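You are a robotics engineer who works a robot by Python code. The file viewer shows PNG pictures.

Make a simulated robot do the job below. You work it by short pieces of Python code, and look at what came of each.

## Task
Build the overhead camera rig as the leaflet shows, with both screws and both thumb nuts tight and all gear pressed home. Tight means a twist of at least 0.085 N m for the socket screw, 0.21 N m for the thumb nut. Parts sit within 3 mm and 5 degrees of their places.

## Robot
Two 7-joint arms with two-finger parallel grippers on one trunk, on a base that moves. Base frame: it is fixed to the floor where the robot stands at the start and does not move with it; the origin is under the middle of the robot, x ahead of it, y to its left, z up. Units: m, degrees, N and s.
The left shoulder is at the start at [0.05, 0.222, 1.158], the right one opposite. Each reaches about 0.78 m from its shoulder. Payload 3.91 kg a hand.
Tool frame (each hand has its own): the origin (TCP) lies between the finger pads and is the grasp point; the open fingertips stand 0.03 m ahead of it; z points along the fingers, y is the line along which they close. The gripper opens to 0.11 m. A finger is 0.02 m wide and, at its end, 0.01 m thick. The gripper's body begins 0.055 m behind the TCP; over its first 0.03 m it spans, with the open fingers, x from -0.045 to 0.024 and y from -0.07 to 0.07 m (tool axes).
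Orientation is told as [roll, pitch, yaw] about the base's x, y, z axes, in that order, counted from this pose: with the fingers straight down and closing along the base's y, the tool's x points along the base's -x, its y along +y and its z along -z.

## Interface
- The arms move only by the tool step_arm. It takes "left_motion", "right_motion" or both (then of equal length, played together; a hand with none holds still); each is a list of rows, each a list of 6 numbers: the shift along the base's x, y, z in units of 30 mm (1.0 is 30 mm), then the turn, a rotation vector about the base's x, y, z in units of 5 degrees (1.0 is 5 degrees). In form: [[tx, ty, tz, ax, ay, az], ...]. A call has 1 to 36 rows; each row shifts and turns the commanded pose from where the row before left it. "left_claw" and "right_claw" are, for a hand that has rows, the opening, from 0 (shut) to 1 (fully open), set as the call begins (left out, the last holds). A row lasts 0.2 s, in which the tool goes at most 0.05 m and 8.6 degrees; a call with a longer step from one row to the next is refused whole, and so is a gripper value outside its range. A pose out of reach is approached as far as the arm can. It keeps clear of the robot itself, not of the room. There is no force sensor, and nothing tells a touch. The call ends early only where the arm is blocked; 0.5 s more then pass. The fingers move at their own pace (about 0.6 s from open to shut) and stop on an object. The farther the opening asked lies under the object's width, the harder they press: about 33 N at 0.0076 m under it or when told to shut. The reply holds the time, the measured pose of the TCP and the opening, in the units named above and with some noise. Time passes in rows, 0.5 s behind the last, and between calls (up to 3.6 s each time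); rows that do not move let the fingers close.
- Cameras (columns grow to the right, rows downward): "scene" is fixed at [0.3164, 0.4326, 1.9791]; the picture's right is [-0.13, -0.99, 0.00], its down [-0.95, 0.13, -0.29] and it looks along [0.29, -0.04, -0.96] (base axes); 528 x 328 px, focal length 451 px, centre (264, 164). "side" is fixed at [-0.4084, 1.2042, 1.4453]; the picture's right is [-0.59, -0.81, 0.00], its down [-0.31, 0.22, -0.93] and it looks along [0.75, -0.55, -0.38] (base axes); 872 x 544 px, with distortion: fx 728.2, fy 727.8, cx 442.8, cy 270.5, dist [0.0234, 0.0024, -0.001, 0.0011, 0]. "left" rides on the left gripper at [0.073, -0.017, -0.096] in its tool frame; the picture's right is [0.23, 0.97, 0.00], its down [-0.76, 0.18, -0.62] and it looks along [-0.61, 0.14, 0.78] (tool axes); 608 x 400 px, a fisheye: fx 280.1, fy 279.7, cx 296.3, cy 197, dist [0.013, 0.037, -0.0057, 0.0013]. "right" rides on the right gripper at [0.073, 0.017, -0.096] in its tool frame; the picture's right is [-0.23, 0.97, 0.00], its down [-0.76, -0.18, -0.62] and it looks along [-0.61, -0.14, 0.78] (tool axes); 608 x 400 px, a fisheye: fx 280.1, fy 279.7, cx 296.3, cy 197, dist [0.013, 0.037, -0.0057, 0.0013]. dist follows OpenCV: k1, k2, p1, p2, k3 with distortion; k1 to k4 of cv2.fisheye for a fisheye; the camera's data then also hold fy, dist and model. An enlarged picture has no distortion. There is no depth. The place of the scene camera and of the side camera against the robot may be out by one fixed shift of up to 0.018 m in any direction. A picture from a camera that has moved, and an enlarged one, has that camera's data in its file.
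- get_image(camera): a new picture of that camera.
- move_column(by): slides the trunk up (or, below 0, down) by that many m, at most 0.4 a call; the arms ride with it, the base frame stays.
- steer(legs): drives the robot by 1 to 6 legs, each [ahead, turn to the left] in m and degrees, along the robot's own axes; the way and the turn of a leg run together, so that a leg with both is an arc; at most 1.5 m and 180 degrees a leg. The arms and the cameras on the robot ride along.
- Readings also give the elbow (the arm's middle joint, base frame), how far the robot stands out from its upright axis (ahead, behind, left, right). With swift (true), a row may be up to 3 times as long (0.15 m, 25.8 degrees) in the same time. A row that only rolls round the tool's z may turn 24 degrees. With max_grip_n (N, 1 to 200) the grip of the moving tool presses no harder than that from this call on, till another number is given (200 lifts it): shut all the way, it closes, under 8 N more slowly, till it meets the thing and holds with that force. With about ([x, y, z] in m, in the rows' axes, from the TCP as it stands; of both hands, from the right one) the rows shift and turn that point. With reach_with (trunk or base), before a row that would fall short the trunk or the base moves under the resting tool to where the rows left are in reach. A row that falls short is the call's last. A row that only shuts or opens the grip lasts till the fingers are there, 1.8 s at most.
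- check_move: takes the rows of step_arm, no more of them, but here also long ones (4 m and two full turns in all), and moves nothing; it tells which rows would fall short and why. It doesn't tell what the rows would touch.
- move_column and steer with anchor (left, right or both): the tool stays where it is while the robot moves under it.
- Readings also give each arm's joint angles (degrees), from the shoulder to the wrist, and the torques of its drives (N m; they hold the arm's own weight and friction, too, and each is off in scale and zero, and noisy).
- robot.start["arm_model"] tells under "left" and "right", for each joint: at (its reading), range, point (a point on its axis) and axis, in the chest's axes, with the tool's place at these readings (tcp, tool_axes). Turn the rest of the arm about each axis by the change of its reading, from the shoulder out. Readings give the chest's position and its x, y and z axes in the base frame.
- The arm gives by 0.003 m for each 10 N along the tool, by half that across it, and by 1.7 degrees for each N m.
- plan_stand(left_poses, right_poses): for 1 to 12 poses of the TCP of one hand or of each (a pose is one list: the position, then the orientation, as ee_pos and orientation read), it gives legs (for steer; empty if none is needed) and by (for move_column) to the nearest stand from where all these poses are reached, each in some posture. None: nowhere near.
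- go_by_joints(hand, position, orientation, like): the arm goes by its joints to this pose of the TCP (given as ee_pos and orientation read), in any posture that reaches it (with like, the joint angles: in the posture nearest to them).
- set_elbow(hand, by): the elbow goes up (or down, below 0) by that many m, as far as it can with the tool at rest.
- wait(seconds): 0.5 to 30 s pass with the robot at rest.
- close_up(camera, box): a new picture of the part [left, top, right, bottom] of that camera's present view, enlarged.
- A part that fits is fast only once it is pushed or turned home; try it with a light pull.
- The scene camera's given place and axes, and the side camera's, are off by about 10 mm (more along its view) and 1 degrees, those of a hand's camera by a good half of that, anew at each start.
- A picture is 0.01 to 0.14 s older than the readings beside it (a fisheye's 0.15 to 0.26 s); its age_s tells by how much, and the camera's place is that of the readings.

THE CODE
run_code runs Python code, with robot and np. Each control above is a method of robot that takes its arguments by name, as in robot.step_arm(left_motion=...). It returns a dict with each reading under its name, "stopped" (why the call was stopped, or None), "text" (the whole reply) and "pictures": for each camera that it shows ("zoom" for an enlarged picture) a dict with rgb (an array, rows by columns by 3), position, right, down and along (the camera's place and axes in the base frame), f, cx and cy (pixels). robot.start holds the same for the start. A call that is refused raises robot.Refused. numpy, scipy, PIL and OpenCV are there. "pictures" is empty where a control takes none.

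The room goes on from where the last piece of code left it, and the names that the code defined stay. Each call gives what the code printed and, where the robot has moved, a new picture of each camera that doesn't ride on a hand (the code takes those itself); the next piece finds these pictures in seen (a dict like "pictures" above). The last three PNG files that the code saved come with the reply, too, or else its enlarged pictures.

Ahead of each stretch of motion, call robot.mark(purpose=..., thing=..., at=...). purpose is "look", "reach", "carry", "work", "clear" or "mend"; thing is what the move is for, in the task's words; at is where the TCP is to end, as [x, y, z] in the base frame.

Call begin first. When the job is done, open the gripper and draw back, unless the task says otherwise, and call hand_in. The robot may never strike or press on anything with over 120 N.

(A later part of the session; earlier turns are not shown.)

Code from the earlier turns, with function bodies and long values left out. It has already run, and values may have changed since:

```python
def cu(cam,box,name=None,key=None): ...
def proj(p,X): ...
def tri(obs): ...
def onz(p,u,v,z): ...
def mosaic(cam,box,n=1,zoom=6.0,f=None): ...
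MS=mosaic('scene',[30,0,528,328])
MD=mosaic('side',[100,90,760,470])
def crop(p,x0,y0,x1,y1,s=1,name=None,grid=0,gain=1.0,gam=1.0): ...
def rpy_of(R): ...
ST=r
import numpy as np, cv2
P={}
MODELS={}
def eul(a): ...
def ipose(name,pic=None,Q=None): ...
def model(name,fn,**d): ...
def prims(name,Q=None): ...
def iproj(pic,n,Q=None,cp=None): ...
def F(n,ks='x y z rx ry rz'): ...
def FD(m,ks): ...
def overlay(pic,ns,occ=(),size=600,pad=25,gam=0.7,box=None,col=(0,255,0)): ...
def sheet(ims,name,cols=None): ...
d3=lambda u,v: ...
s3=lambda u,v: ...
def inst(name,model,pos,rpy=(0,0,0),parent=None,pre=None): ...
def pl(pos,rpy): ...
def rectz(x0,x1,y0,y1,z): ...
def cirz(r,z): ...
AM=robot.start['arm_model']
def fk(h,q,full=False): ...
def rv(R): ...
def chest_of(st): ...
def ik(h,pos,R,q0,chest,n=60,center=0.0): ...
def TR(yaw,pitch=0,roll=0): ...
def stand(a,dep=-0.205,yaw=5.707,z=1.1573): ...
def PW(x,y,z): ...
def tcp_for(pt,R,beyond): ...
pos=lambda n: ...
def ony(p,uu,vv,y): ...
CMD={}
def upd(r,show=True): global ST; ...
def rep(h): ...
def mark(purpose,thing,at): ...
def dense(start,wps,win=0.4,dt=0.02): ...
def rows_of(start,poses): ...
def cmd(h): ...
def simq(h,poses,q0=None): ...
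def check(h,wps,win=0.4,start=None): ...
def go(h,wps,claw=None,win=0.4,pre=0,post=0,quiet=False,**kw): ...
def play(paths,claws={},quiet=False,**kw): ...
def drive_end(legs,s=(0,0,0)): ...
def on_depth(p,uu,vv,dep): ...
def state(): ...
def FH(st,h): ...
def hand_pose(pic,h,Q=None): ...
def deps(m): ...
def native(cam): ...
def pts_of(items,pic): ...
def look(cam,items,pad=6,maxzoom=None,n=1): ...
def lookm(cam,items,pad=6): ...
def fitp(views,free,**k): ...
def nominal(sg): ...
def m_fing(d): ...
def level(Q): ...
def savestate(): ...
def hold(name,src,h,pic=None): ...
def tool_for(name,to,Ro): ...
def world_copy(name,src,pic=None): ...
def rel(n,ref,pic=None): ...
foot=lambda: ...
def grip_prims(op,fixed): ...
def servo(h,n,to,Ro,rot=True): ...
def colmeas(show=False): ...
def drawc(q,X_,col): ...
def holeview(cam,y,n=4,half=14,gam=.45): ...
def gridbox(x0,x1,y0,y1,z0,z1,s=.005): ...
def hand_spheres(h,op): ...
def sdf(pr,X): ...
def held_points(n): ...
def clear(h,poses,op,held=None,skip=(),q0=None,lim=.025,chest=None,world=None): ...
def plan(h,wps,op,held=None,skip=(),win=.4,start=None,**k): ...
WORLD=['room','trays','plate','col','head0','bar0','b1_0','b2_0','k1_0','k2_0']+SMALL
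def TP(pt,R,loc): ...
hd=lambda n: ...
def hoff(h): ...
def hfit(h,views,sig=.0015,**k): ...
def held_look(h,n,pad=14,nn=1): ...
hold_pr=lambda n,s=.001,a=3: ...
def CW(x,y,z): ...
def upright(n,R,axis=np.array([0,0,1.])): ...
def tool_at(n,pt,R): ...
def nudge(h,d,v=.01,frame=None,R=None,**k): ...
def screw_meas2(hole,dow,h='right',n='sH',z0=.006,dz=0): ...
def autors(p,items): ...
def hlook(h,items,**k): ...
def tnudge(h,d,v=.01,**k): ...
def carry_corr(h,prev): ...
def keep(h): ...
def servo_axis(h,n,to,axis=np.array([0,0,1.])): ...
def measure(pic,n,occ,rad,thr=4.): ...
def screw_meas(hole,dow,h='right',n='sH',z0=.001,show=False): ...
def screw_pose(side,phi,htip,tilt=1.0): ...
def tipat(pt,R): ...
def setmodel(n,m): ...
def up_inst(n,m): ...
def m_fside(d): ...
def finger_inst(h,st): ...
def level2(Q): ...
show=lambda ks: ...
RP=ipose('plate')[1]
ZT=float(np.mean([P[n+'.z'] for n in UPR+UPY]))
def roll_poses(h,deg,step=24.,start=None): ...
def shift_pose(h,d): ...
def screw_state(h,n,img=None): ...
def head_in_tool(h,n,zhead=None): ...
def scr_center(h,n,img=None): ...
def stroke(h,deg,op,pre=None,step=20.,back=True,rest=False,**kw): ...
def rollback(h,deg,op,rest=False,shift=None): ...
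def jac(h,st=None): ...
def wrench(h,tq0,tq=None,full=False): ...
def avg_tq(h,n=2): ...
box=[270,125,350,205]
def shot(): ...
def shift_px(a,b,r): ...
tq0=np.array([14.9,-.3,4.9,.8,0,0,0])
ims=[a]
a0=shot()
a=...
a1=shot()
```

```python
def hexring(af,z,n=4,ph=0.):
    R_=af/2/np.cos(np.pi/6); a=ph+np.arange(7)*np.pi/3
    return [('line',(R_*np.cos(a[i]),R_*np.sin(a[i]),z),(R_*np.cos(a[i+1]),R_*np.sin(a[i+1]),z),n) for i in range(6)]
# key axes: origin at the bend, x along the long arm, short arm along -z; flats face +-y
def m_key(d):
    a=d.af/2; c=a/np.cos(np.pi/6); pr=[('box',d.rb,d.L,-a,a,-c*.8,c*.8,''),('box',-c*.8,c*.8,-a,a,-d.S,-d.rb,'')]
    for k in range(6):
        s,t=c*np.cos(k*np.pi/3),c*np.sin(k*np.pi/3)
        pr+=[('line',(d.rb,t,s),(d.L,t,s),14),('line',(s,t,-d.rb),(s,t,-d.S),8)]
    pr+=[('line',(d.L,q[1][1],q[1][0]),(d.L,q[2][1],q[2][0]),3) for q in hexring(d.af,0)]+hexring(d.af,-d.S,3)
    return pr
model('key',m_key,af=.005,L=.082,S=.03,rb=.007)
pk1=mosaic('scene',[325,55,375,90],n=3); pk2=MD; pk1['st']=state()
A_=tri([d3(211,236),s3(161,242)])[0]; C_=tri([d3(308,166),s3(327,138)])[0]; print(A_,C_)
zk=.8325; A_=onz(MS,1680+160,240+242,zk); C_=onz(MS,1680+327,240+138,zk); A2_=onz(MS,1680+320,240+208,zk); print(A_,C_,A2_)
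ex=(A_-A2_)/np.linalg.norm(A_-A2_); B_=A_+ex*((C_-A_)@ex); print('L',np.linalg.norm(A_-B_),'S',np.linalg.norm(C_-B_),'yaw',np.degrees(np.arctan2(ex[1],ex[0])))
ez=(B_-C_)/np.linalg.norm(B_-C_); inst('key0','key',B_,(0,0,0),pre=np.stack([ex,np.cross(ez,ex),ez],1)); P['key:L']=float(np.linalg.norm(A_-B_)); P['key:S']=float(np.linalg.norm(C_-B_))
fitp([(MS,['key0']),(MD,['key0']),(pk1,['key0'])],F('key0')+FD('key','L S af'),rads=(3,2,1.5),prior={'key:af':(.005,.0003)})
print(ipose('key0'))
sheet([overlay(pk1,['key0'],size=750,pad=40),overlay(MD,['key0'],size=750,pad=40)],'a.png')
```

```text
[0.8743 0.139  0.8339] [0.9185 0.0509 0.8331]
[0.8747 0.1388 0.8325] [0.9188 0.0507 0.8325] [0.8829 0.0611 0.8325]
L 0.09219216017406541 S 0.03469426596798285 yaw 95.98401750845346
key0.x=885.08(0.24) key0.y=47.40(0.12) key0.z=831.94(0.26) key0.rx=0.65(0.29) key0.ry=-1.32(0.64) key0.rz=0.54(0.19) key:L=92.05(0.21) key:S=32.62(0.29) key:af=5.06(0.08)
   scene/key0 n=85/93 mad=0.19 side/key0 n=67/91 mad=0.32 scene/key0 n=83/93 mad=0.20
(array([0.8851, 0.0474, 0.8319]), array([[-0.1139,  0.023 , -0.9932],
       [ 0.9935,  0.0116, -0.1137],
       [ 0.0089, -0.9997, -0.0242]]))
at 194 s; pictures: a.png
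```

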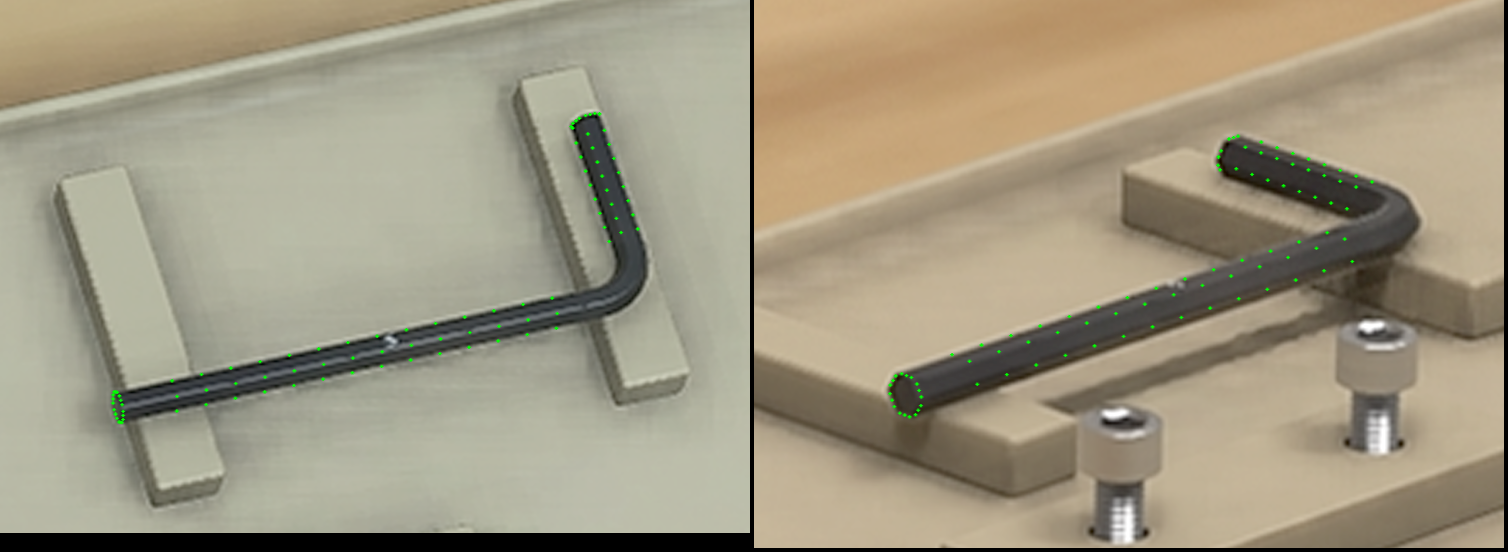

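```python
model('socket',lambda d:hexring(d.af,.0216,5)+[('circ',0,0,.022,.00445)],af=.0052)
def socket_angle(h,n,img=None):
    p=hlook(h,[n],pad=5,n=2); p['nogrip']=True; best=None
    inst('sock','socket',ipose(n)[0]); fitp([(p,['sock'])],F('sock','x y'),rads=(-6,1),verbose=False); x,y=P['sock.x'],P['sock.y']; sc=[]
    gx,gy=p['_g']
    for a in np.arange(0,60,1.):
        P['sock.rz']=a; Xw,T_,K,o,Rc=iproj(p,'sock'); uv=proj(p,Xw[:30]); t2=proj(p,Xw[:30]+1e-4*T_[:30])-uv; t2/=np.linalg.norm(t2,axis=1,keepdims=True)
        U,V=uv.astype(int).T; sc.append(np.linalg.norm(gx[V,U]*-t2[:,1:]+gy[V,U]*t2[:,:1],axis=1).mean())
    P['sock.rz']=float(np.argmax(sc))
    if img is not None: img.append(overlay(p,['sock'],size=400,pad=25,gam=.6))
    return P['sock.rz']
ims=[]; print('socket vertex azimuth',socket_angle('right','sR',ims)); sheet(ims,'a.png')
def key_grip(lam,Lg,over=.004,cam=1):
    """tool pose in key axes; lam: lean at the pick"""
    z=np.array([0,np.cos(np.radians(lam)),-np.sin(np.radians(lam))]); x=np.array([cam*1.,0,0]); R=np.stack([x,np.cross(z,x),z],1)
    return np.array([Lg,0,0])-z*(.03-over),R
def key_at(screw_top,az): return np.array(screw_top)+[0,0,P['key:S']-.003],eul((0,0,az))
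def chest_turn(a,dz=0): c,C=chest_of(ST); return c+[0,0,dz],eul((0,0,a))@C
def feas(h,p,R,ch,op=.006):
    best=None
    for q0 in([55,30,-70,70,50,-70,-90],[55,30,-70,70,50,-70,60],[40,20,-50,80,-10,-50,0],[40,50,-30,80,90,-50,-130]):
        q,e,er,pts=ik(h,p,R,q0,ch,n=60,center=.1); rg=np.array(AM[h]['range']); m=np.minimum(q-rg[:,0],rg[:,1]-q).min()
        if e<.001 and er<.5 and q[5]<0 and (best is None or m>best[0]): best=(m,q,pts)
    if best is None: return None
    m,q,pts=best; G=hand_spheres(h,op); W=[np.c_[v[:,:3]@R.T+p,v[:,3]] for v in G.values()]; s=np.linspace(.15,1,10)[:,None]; W.append(np.c_[pts[5]+(pts[3]-pts[5])*s,.038+.022*s**2]); W=np.concatenate(W)
    d=min((sdf(prims(n),(W[:,:3]-ipose(n)[0])@ipose(n)[1])-W[:,3]).min() for n in WORLD if n not in('sL','sR'))
    return m,q,d
tk,Rk=ipose('key0')
for turn,dz in((0,-.09),(25,0)):
  ch=chest_turn(turn,dz); print('turn',turn,'dz',dz)
  for cam in(-1,1):
    tl,Rl=key_grip(30,.04,cam=cam); f=feas('right',tk+Rk@tl,Rk@Rl,ch); print(' cam',cam,'pick',None if f is None else (round(f[0]),np.round(f[1])))
    for side in(-1,1):
        s=''
        for az in range(-180,180,20):
            t_,R_=key_at(PW(.1,.09*side,.0165),az); f=feas('right',t_+R_@tl,R_@Rl,ch)
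            if f is not None and f[2]>.004: s+=' %d:(m%d d%d q7 %d)'%(az,f[0],f[2]*1000,f[1][6])
        print('   side',side,s)
```

```text
socket vertex azimuth 52.0
turn 0 dz -0.09
 cam -1 pick (40, array([ 64.,  27., -49.,  42.,  51., -59., -83.]))
   side -1  -120:(m13 d22 q7 146) -100:(m23 d25 q7 132) -80:(m29 d26 q7 121) -60:(m33 d26 q7 113) -40:(m45 d23 q7 81) -20:(m58 d22 q7 40) 0:(m41 d24 q7 14)
   side 1  -120:(m2 d18 q7 -149)
 cam 1 pick (40, array([ 64.,  27., -47.,  42.,  50., -60.,  97.]))
   side -1  -140:(m4 d20 q7 -14) -120:(m16 d22 q7 -26) -100:(m29 d25 q7 -36) -80:(m29 d26 q7 -2) -60:(m33 d26 q7 -15) -40:(m45 d23 q7 -66) -20:(m32 d22 q7 -139) 0:(m7 d24 q7 -164)
   side 1  -120:(m3 d18 q7 26)
turn 25 dz 0
 cam -1 pick (63, array([ 24.,  63., -32.,  65.,  60., -45., -69.]))
   side -1  -120:(m14 d22 q7 157) -100:(m26 d25 q7 143) -80:(m23 d26 q7 131) -60:(m27 d26 q7 81) -40:(m38 d23 q7 57) -20:(m52 d22 q7 23) 0:(m51 d24 q7 6) 20:(m32 d24 q7 -10)
   side 1  -140:(m1 d23 q7 -124) -120:(m4 d18 q7 -127)
 cam 1 pick (59, array([ 28.,  66., -41.,  65.,  63., -42., 113.]))
   side -1  -140:(m10 d20 q7 -8) -120:(m25 d22 q7 -18) -100:(m26 d25 q7 -27) -80:(m23 d26 q7 21) -60:(m27 d26 q7 20) -40:(m37 d23 q7 -79) -20:(m19 d22 q7 -152) 0:(m1 d24 q7 -170)
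   side 1  -140:(m3 d23 q7 10) -120:(m11 d18 q7 -6)
at 194 s; pictures: a.png
```

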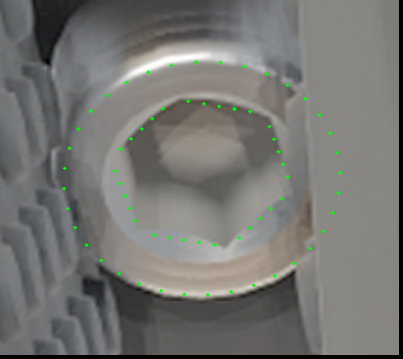

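```python
for turn,dz in((45,0),(60,0),(60,-.06)):
  ch=chest_turn(turn,dz); print('turn',turn,'dz',dz)
  for cam in(-1,1):
    tl,Rl=key_grip(30,.04,cam=cam); f=feas('right',tk+Rk@tl,Rk@Rl,ch); print(' cam',cam,'pick',None if f is None else (round(f[0]),np.round(f[1])))
    for side in(-1,1):
        s=''
        for az in range(-220,140,20):
            t_,R_=key_at(PW(.1,.09*side,.0165),az); f=feas('right',t_+R_@tl,R_@Rl,ch)
            if f is not None and f[2]>.004: s+=' %d:(m%d d%d q7 %d)'%(az,f[0],f[2]*1000,f[1][6])
        print('   side',side,s)
```

```text
turn 45 dz 0
 cam -1 pick (51, array([ 24.,  96., -83.,  74., 102.,  -7., -63.]))
   side -1  -120:(m14 d22 q7 157) -100:(m15 d25 q7 146) -80:(m15 d26 q7 -134) -60:(m21 d26 q7 -128) -40:(m32 d23 q7 -109) -20:(m44 d22 q7 -75) 0:(m37 d24 q7 4) 20:(m36 d24 q7 -13) 40:(m22 d23 q7 -29) 60:(m3 d19 q7 -42)
   side 1  -140:(m1 d23 q7 -103) -120:(m4 d18 q7 167)
 cam 1 pick None
   side -1  -140:(m9 d20 q7 -9) -120:(m21 d22 q7 -14) -100:(m15 d25 q7 33) -80:(m15 d26 q7 45) -60:(m21 d26 q7 52) -40:(m31 d23 q7 70) -20:(m45 d22 q7 103) 0:(m9 d24 q7 128) 60:(m1 d19 q7 138)
   side 1  -140:(m1 d23 q7 1) -120:(m10 d18 q7 -9)
turn 60 dz 0
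 cam -1 pick (14, array([  10.,  101., -106.,   71.,  -94.,  -22.,  158.]))
   side -1  -120:(m11 d22 q7 157) -100:(m11 d25 q7 -110) -80:(m14 d26 q7 -110) -60:(m22 d26 q7 -105) -40:(m33 d23 q7 -96) -20:(m32 d22 q7 -83) 0:(m37 d24 q7 -71) 20:(m24 d24 q7 -12) 40:(m22 d23 q7 -34) 60:(m12 d19 q7 -50)
   side 1  -140:(m1 d12 q7 -93) -120:(m6 d18 q7 165)
 cam 1 pick None
   side -1  -140:(m11 d20 q7 -8) -120:(m15 d22 q7 -10) -100:(m11 d25 q7 69) -80:(m14 d26 q7 69) -60:(m22 d26 q7 76) -40:(m33 d23 q7 83) -20:(m42 d22 q7 94) 0:(m39 d24 q7 103) 20:(m16 d24 q7 117) 60:(m12 d19 q7 129)
   side 1  -160:(m1 d5 q7 5) -140:(m1 d23 q7 -3) -120:(m8 d18 q7 -9)
turn 60 dz -0.06
 cam -1 pick None
   side -1  -120:(m4 d22 q7 146) -100:(m1 d25 q7 -110) -80:(m3 d26 q7 -108) -60:(m12 d26 q7 -107) -40:(m24 d23 q7 -94) -20:(m30 d22 q7 -78) 0:(m34 d24 q7 -67) 20:(m21 d24 q7 -3) 40:(m1 d23 q7 -38)
   side 1  -140:(m4 d23 q7 163) -120:(m14 d18 q7 153) 60:(m21 d14 q7 -20)
 cam 1 pick None
   side -1  -140:(m10 d20 q7 -24) -120:(m4 d22 q7 -7) -100:(m1 d25 q7 69) -80:(m3 d26 q7 70) -60:(m12 d26 q7 74) -40:(m24 d23 q7 84) -20:(m33 d22 q7 97) 0:(m36 d24 q7 106) 20:(m30 d24 q7 110)
   side 1  -160:(m1 d5 q7 -5) -140:(m1 d23 q7 -16) -120:(m7 d11 q7 -23) 60:(m10 d13 q7 161)
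at 194 s; pictures: none, as the robot has not moved
```

```python
WORLD.append('key0'); PRM=prims('trays')
MODELS['trays']=lambda d:[('box',.01,.47,.52,.85,ZT-.005,ZT),('box',.04,.49,-.225,.125,ZT-.005,ZT),('box',.372,.394,0.0,.078,ZT,ZT+.008),('box',.415,.475,-.052,-.040,ZT,ZT+.0075),('box',.415,.475,.039,.051,ZT,ZT+.0075),
   ('box',.186,.204,.648,.724,ZT,ZT+.016),('box',.186,.204,.548,.624,ZT,ZT+.016)]
tk,Rk=ipose('key0'); inst('keyflat','key',tk,(0,0,0),pre=eul((0,0,6.4))@np.array([[0,0,-1.],[1,0,0],[0,-1,0]])); tk,Rk=ipose('keyflat'); print(tk,ZT,rel('key0','keyflat'))
tl,Rl=key_grip(30,.04,cam=-1); tkg,Rkg=tk+Rk@tl,Rk@Rl; print(tkg,rpy_of(Rkg))
tc_,Rc_=cmd('right'); tpark=tkg+[-.075,.005,.085+.075]
wps=[(tc_+[0,-.002,.02],Rc_,.06),(tc_+[.0,-.07,.075],Rc_,.16),(tpark,Rkg,.18)]
plan('right',wps,.02,skip=('plate','room'))
mark('clear','socket screw',tpark)
go('right',wps,claw=.016,pre=1)
mark('reach','hex key',tkg)
r=robot.move_column(by=-.085); upd(r); 
CMD['right']=(CMD['right'][0]-[0,0,.085],CMD['right'][1]); rep('right'); rep('left'); print(ST['stands out'],ST['trunk travel left (down, up)'])
```

```text
[0.8851 0.0474 0.8319] 0.8223812200965511 (array([0., 0., 0.]), array([-1.3838, -0.1347, -0.5139]))
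[0.8677 0.0857 0.8545] [-30.    0.   96.4]
14 rows; ik err 0.0000; q min [ 73.  14. -90.  58.  70. -83. -56.] max [ 84.  50. -88.  80.  81. -60.   6.] end [ 84.  50. -89.  78.  71. -60. -56.] elbow [ 0.452 -0.068  1.202]
   near: finger-sR 5.0@0, finger-col 6.4@0, body-col 8.0@0, wrist-col 11.3@0, box-col 24.1@0
t=198.1 right [0.7906, 0.0887, 1.0111] [-30.1, 0.2, 96.2] op=0.0163 q=[83.3, 50.3, -88.7, 79.2, 69.9, -59.7, -55.6] tq=[12.93, 0.83, 5.77, 0.45, -0.35, 0.34, 0.02] chest=[0.1475, 0.3352, 1.2234]
   meas-cmd mm [-2.11 -2.   -3.36] deg [-0.19 -0.12 -0.2 ]
t=199.7 right [0.7898, 0.0889, 0.9269] [-30.1, 0.1, 96.1] op=0.0163 q=[84.4, 50.4, -90.4, 79.2, 70.6, -59.1, -55.2] tq=[12.64, 0.39, 5.78, -0.15, -0.3, 0.42, 0.01] chest=[0.1482, 0.3363, 1.1383]
   meas-cmd mm [-2.91 -1.8  -2.56] deg [-0.09 -0.11 -0.3 ]
t=199.7 left [0.3661, 0.707, 1.134] [0.0, -0.1, 6.6] op=0.1099 q=[24.2, 120.0, 2.5, 125.7, 129.2, -95.4, 31.8] tq=[3.41, 6.25, 3.49, -3.32, -0.02, 0.08, 0.0] chest=[0.1482, 0.3363, 1.1383]
[0.641, 0.293, 0.554, 0.499] [-0.379, 0.103]
at 200 s; pictures: scene, side
```

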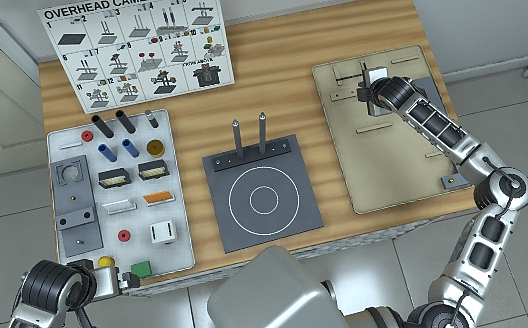

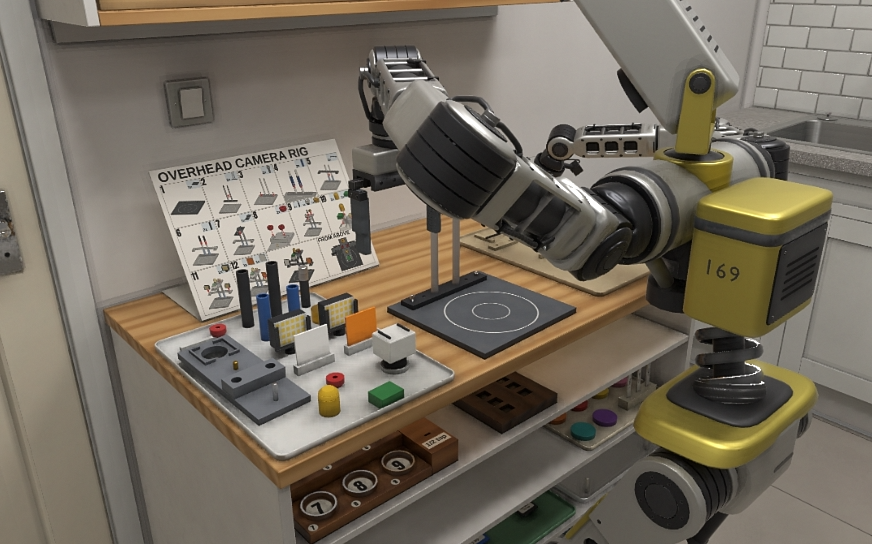

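```python
S=state(); pk=hlook('right',['key0'],pad=8,n=2)
pd_=look('side',['sL'],n=2); ps_=look('scene',['sL'],n=2)
fitp([(pd_,['sL']),(ps_,['sL'])],F('sL','x y z'),rads=(-4,2)); print(rel('sL','plate'))
tS,RS=screw_pose(1,50,.0045)
tc_,Rc_=cmd('left')
wps=[(np.array([.56,.585,1.03]),TR(-15,8),.2),(tS+RP@np.array([-.005,.018,.05]),RS,.16),(tS+[0,0,.012],RS,.07)]
q=plan('left',wps,.02,skip=('plate','room'))
for phi in(50,0,-50): clear('left',[screw_pose(1,phi,.0015)],.018,q0=q,skip=('plate','room'))
print(robot.check_move(left_motion=rows_of(cmd('left'),dense(cmd('left'),wps)))['text'])
sheet([overlay(pk,['key0'],size=900,pad=30,gam=.45,col=(0,120,0)),crop(pk,0,0,608,608,1,gam=.45)['rgb']],'a.png')
```

```text
sL.x=670.08(0.11) sL.y=490.44(0.08) sL.z=829.68(0.09)
   side/sL n=57/69 mad=0.33 scene/sL n=65/70 mad=0.77
(array([99.6763, 90.3722, -0.4564]), array([ 0.    ,  0.    , -8.0886]))
17 rows; ik err 0.1553; q min [-65. 120.   5.  78. 110. -94.  10.] max [ 21. 146.  59. 125. 129. -58.  32.] end [-65. 146.  54.  78. 115. -61.  11.] elbow [0.39  0.742 1.236]
   near: finger-sL 7.5@16, body-col 7.6@16, wrist-col 9.8@16, finger-col 16.1@16, box-col 22.3@16
1 rows; ik err 0.1637; q min [-65. 146.  52.  78. 115. -59.  11.] max [-65. 146.  52.  78. 115. -59.  11.] end [-65. 146.  52.  78. 115. -59.  11.] elbow [0.39  0.742 1.235]
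   near: finger-col 1.1@0, finger-sL 4.1@0, body-col 7.6@0, wrist-col 9.8@0, box-col 22.3@0
1 rows; ik err 0.1639; q min [-65. 146.  52.  78. 114. -59. -39.] max [-65. 146.  52.  78. 114. -59. -39.] end [-65. 146.  52.  78. 114. -59. -39.] elbow [0.39  0.742 1.235]
   near: finger-col 1.1@0, finger-sL 3.8@0, box-col 7.6@0, wrist-col 9.8@0
1 rows; ik err 0.1644; q min [-65. 146.  53.  78. 114. -59. -89.] max [-65. 146.  53.  78. 114. -59. -89.] end [-65. 146.  53.  78. 114. -59. -89.] elbow [0.39  0.742 1.235]
   near: finger-col 1.1@0, finger-sL 3.8@0, body-col 7.7@0, wrist-col 9.8@0, box-col 22.2@0
left hand would fall short: row 11, 12, 13, 14, 15, 16 (row 11: joint 1, 2 at its end (1 is at the shoulder); short by 0.022 m and 2.0 degrees; another posture of the arm reaches the last pose; with reach_with the robot looks for a place from which the rows are in reach)
at 200 s; pictures: scene, side, a.png
```

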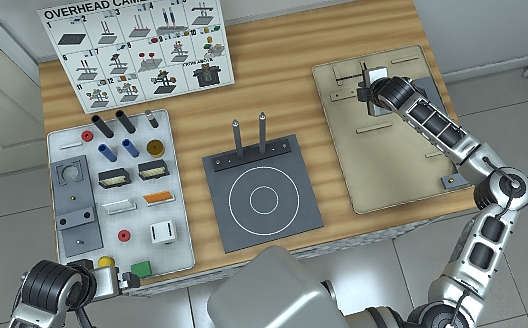

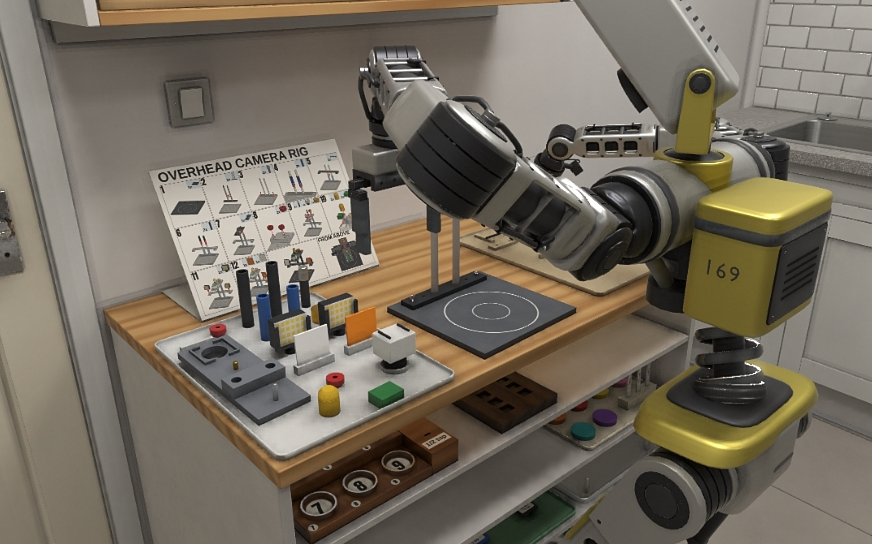

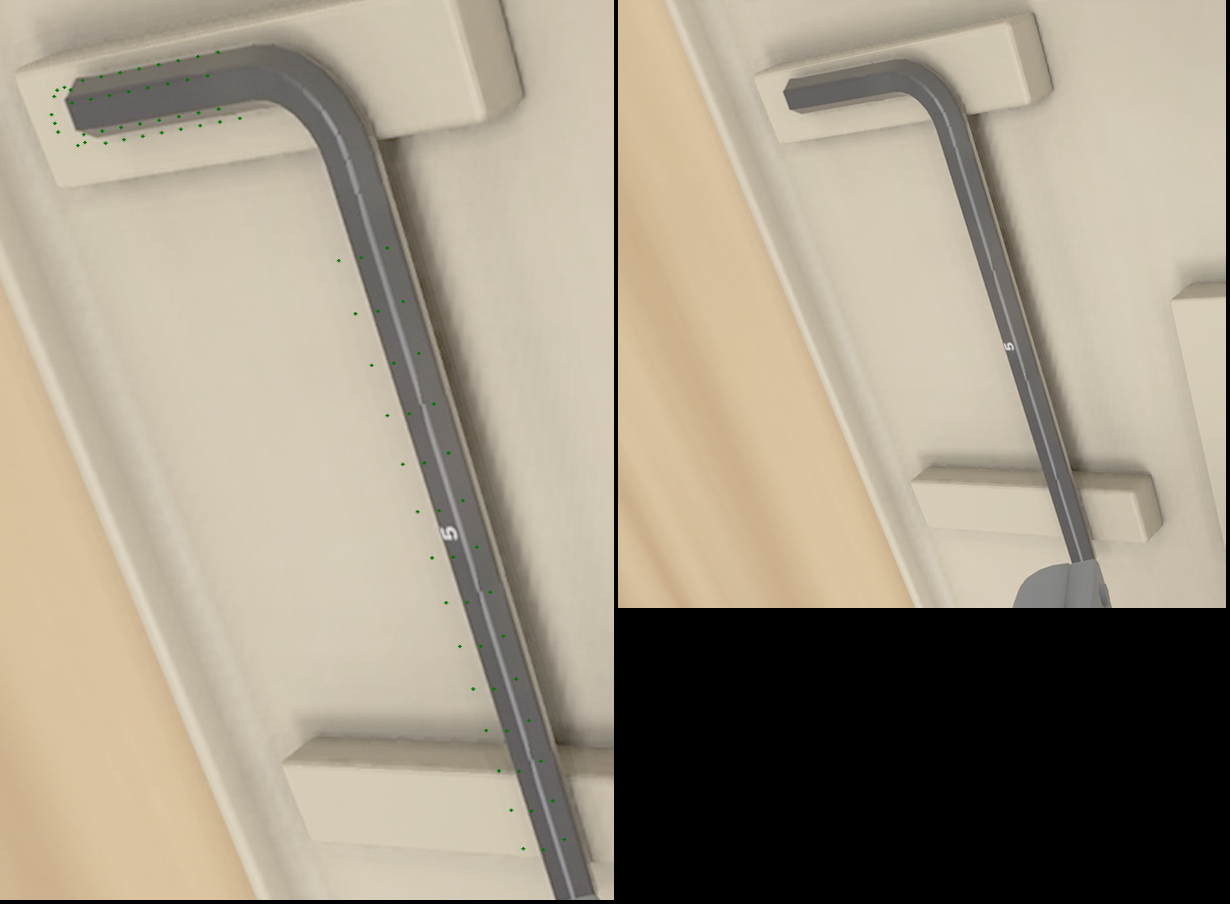

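```python
tm,Rm=np.array([.50,.625,1.065]),TR(-10,5)
q1=ik('left',tm,Rm,[70,40,-75,100,75,-95,30],chest_of(ST))[0]; print(q1)
q0=np.array(ST['left_joint angles']); ch=chest_of(ST)
print([np.round(ch[0]+ch[1]@fk('left',q0+(q1-q0)*s)[0],2).tolist() for s in np.linspace(0,1,6)])
wps=[(tS+RP@np.array([-.012,.025,.06]),RS,.18),(tS+[0,0,.012],RS,.07)]
q=plan('left',wps,.02,skip=('plate','room'),start=(tm,Rm),q0=q1)
mark('reach','socket screw',tS)
r=robot.go_by_joints(hand='left',position=[float(v) for v in tm],orientation=[float(v) for v in rpy_of(Rm)],like=[float(v) for v in q1]); upd(r); CMD['left']=(tm,Rm); rep('left')
q=plan('left',wps,.02,skip=('plate','room')); print(robot.check_move(left_motion=rows_of(cmd('left'),dense(cmd('left'),wps)))['text'])
```

```text
[  84.4868   58.7623  -59.1947  117.4345   96.3171 -110.7164   42.1225]
[[0.37, 0.71, 1.13], [0.38, 0.72, 1.11], [0.4, 0.72, 1.08], [0.43, 0.7, 1.06], [0.47, 0.67, 1.06], [0.5, 0.62, 1.06]]
13 rows; ik err 0.0000; q min [  75.   19.  -76.   69.   74. -110.   10.] max [ 84.  58. -60. 117.  95. -92.  41.] end [ 75.  19. -76.  69.  74. -92.  10.] elbow [0.442 0.67  1.068]
   near: finger-sL 7.5@12, body-col 7.6@12, wrist-col 9.8@12, finger-col 16.1@12, box-col 22.3@12
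t=202.6 left [0.501, 0.6252, 1.0647] [0.1, -4.9, -10.1] op=0.1099 q=[86.8, 59.8, -63.0, 117.7, 96.8, -108.4, 41.7] tq=[9.31, 0.12, 4.79, -0.67, -0.02, 0.15, -0.08] chest=[0.1462, 0.336, 1.1432]
   meas-cmd mm [ 1.   0.2 -0.3] deg [ 0.12  0.08 -0.09]
13 rows; ik err 0.0000; q min [  76.   19.  -79.   68.   76. -108.    9.] max [ 86.  58. -64. 116.  96. -90.  41.] end [ 76.  19. -79.  68.  76. -90.   9.] elbow [0.441 0.67  1.077]
   near: finger-sL 7.5@12, body-col 7.6@12, wrist-col 9.8@12, finger-col 16.1@12, box-col 22.3@12
every row is in reach
at 203 s; pictures: scene, side
```

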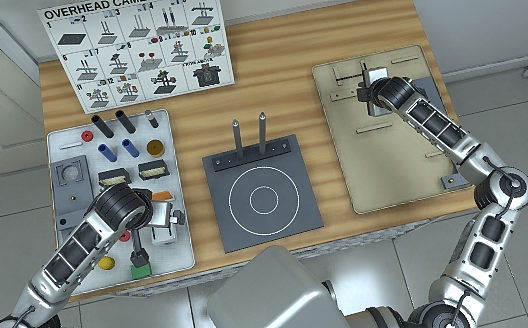

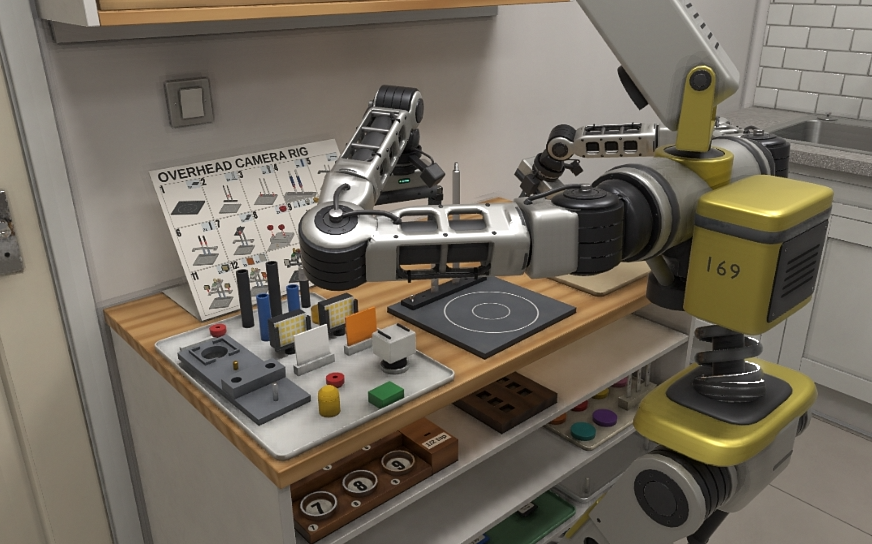

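```python
rep('right'); SL1=state()
AL1=[(look('left',['plate']),['plate','col']),(look('left',['lL0','lR0','cw0','white0','orange0']),['lL0','lR0','white0','orange0']),(look('left',['camera0']),['camera0'])]
AL1=[a for a in AL1 if a[0] is not None]
for p,_ in AL1: p['occ']=[n for n in WORLD if n not in('room','trays')]
hfit('left',AL1,rads=(6,3,2))
go('left',wps,claw=.02,post=1)
SL2=state()
pw=hlook('left',[PW(.13,.13,0),PW(0,.13,0),PW(.13,.03,0),PW(.03,0,0)],pad=4); ph=hlook('left',['sL'],pad=25); inst('sLh','shead',(0,0,0),parent='sL')
for p in(pw,ph): p['occ']=['col','sL','plate']
AL2=[(pw,['plate','col']),(ph,['col','sLh'])]
fitp([(ph,['sLh'])],FH(SL2,'left')[:3],rads=(-10,2),verbose=False)
hfit('left',AL2,rads=(3,2,1.5))
t,R=hand_pose(None,'left'); print('head centre in tool',(ipose('sL')[0]+[0,0,.019]-t)@R*1000,'tip over foot',((t+R[:,2]*.03)[2]-P['plate.z']-.0103)*1000)
sheet([overlay(pw,['plate','col','sLh'],size=700,occ=['sL']),overlay(ph,['sLh','col'],size=400,pad=10)],'a.png')
```

```text
t=202.6 right [0.7917, 0.091, 0.9259] [-30.1, 0.1, 96.1] op=0.0163 q=[84.0, 50.3, -90.4, 79.1, 70.4, -58.7, -55.1] tq=[13.09, 0.36, 6.0, 0.05, -0.31, 0.42, 0.01] chest=[0.1462, 0.336, 1.1432]
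   meas-cmd mm [-1.01  0.3  -3.56] deg [-0.09 -0.11 -0.3 ]
h122left.x=-0.95(0.20) h122left.y=-0.04(0.09) h122left.z=0.53(0.13) h122left.rx=0.28(0.02) h122left.ry=0.18(0.05) h122left.rz=-0.11(0.01)
   left/plate n=242/242 mad=0.40 left/col n=73/78 mad=0.58 left/lL0 n=60/130 mad=0.81 left/lR0 n=100/193 mad=0.84 left/white0 n=27/55 mad=0.79 left/orange0 n=35/50 mad=0.51 left/camera0 n=40/100 mad=0.90
hand-cmd [ 0.75 -0.15  0.63]
t=205.6 left [0.6694, 0.4891, 0.8862] [-0.7, -0.6, -32.0] op=0.0203 q=[76.2, 18.9, -79.9, 68.7, 76.5, -89.6, 10.0] tq=[14.9, -0.58, 4.65, 1.41, 0.02, 0.03, -0.02] chest=[0.1484, 0.3365, 1.1449]
   meas-cmd mm [-0.98 -1.54 -0.73] deg [ 0.08  0.   -0.09]
h123left.x=-0.78(0.16) h123left.y=1.75(0.09) h123left.z=0.29(0.27) h123left.rx=0.08(0.09) h123left.ry=-0.02(0.09) h123left.rz=-0.00(0.05)
   left/plate n=21/42 mad=0.71 left/col n=60/73 mad=0.51 left/col n=33/40 mad=0.48 left/sLh n=36/36 mad=0.59
hand-cmd [-0.21  1.34 -0.51]
head centre in tool [-0.3606 -0.9535 37.758 ] tip over foot 15.9870593504273
at 206 s; pictures: scene, side, a.png
```

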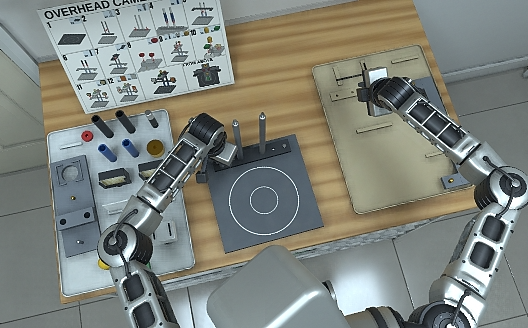

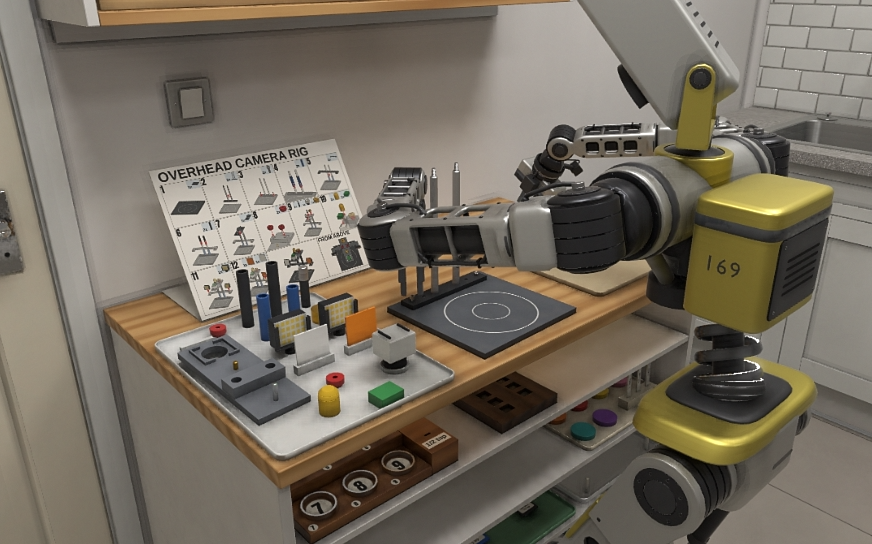

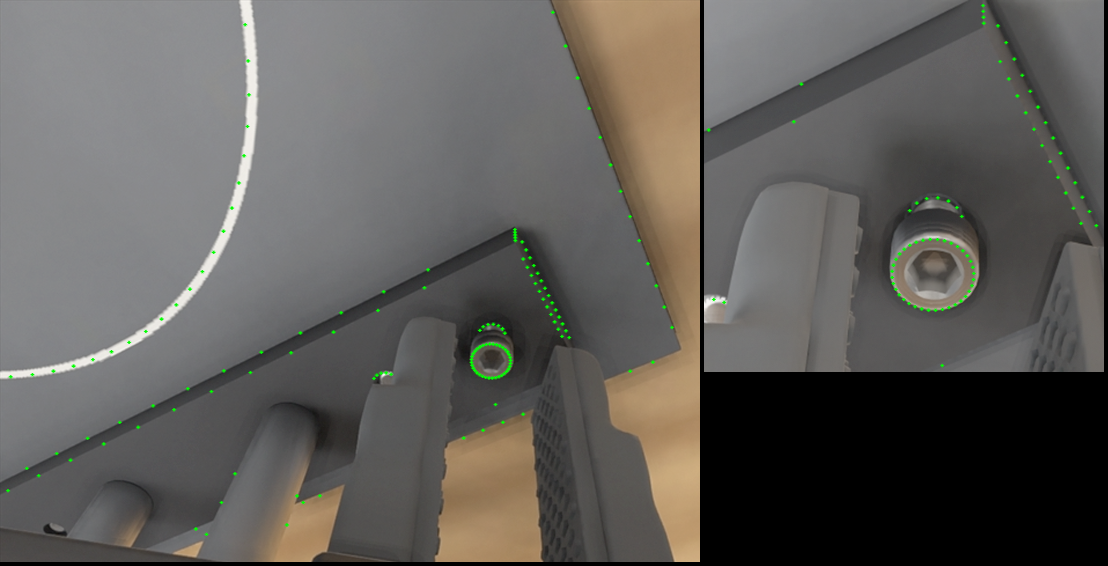

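```python
tc_,Rc_=cmd('left'); go('left',[(tc_+Rc_@np.array([-.0003,-.0008,0])+[0,0,-.0128],Rc_,.03)],post=1)
ims=[]; e,tip=scr_center('left','sL',ims); sheet(ims,'a.png')
```

```text
t=206.9 left [0.6701, 0.4902, 0.8735] [-0.7, -0.6, -32.0] op=0.0203 q=[75.0, 18.5, -80.2, 67.6, 75.7, -88.3, 9.5] tq=[14.93, -1.19, 4.83, 1.15, 0.06, 0.04, -0.04] chest=[0.1484, 0.3365, 1.1449]
   meas-cmd mm [-0.11  0.4  -0.65] deg [ 0.08  0.   -0.09]
head in tool [-0.26 -1.19 24.42] tip over foot 2.64 hand-cmd [ 0.21  2.19 -1.07]
at 207 s; pictures: scene, side, a.png
```

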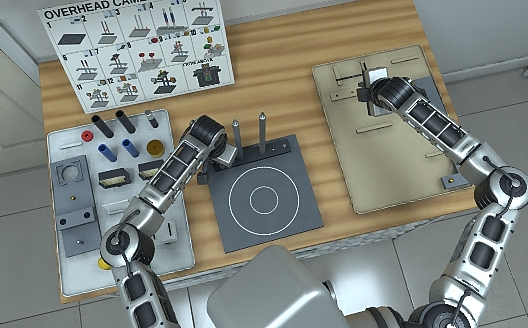

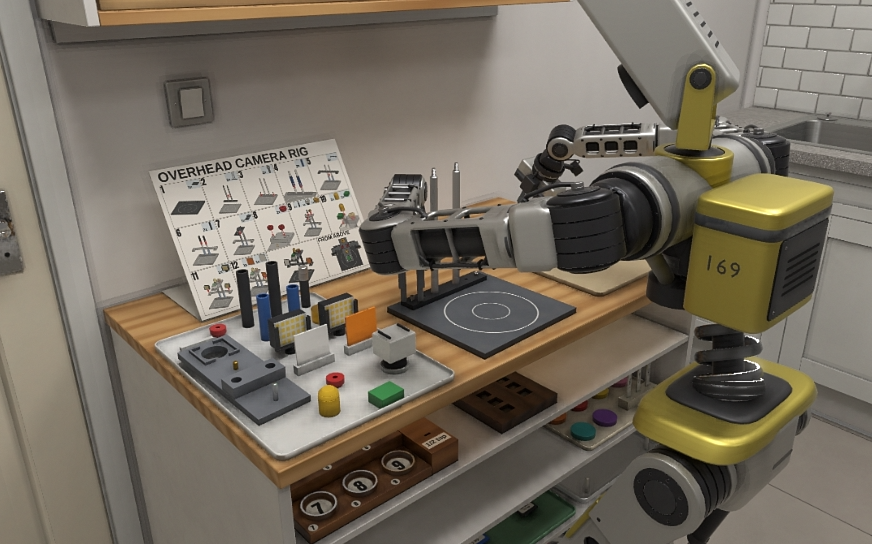

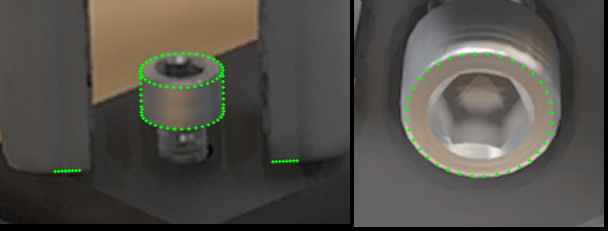

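```python
mark('work','socket screw',cmd('left')[0])
tnudge('left',(-.2,-1.0,.3),quiet=True)
for i in range(4):
    tq,g=stroke('left',100,.019,rest=(i==3)); print(i,g,tq,ST['t'])
ims=[]; print('z',screw_state('left','sL')); e,tip=scr_center('left','sL',ims); sheet(ims,'a.png'); rep('left')
```

```text
0 0.0087 [16.56, -0.69, 5.37, 1.04, -0.24, 0.74, -0.09] 211.4
1 0.0084 [17.05, -1.91, 5.99, 1.79, 0.19, 0.79, -0.1] 215.2
2 0.0085 [14.91, -1.19, 5.09, 0.86, -0.33, 1.03, -0.12] 219.5
3 0.0086 [15.94, -1.68, 5.15, 0.78, 0.07, 0.52, -0.1] 223.6
z -1.4192372756396399
head in tool [-0.04  1.   25.08] tip over foot 2.37 hand-cmd [-0.34  1.32 -1.06]
t=223.6 left [0.6684, 0.489, 0.8731] [-0.7, -0.6, -32.0] op=0.0187 q=[75.2, 18.6, -80.4, 68.3, 75.8, -88.4, 10.1] tq=[15.61, -1.28, 4.81, 0.91, 0.18, -0.06, -0.1] chest=[0.1474, 0.3359, 1.1431]
   meas-cmd mm [-1.45  0.16 -0.76] deg [ 0.08  0.   -0.09]
at 224 s; pictures: scene, side, a.png
```

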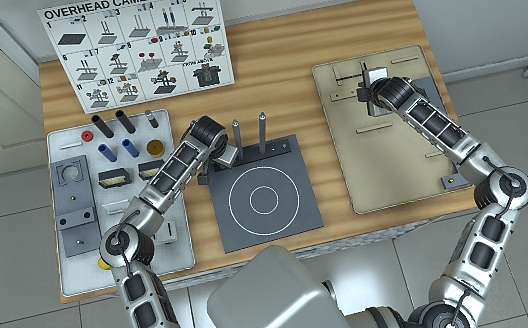

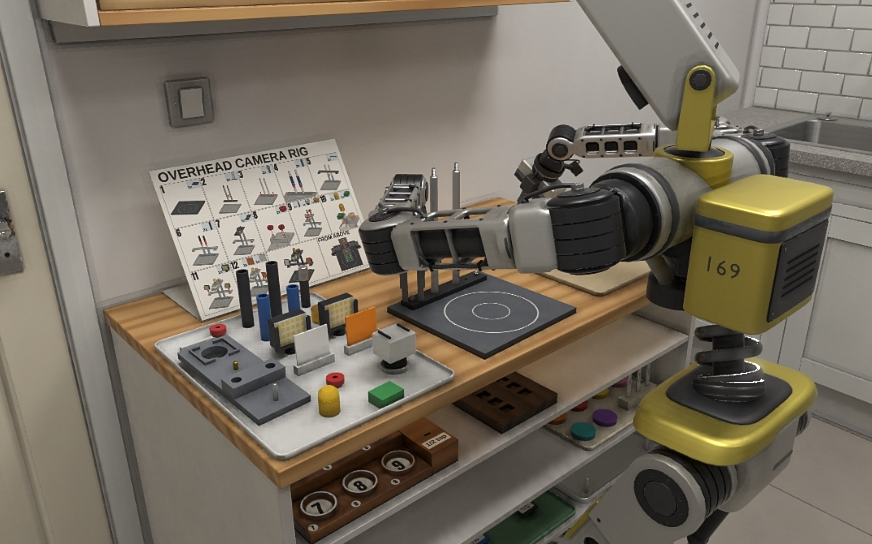

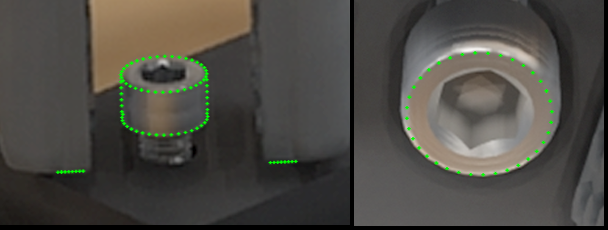

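```python
tnudge('left',(0,.5,.3),quiet=True)
for i in range(13):
    if i==7: tnudge('left',(0,0,.6),quiet=True)
    tq,g=stroke('left',100,.019,rest=(i==12))
print(ST['t'],tq)
ims=[]; print('z',screw_state('left','sL')); e,tip=scr_center('left','sL',ims); print('socket',socket_angle('left','sL',ims)); sheet(ims,'a.png')
```

```text
275.3 [16.23, 0.53, 5.79, -0.2, -0.7, 0.85, -0.12]
z -1.3162251124670954
head in tool [ 4.25 -0.3  22.83] tip over foot 0.27 hand-cmd [ 3.73 -0.21 -2.26]
socket 40.0
at 275 s; pictures: scene, side, a.png
```

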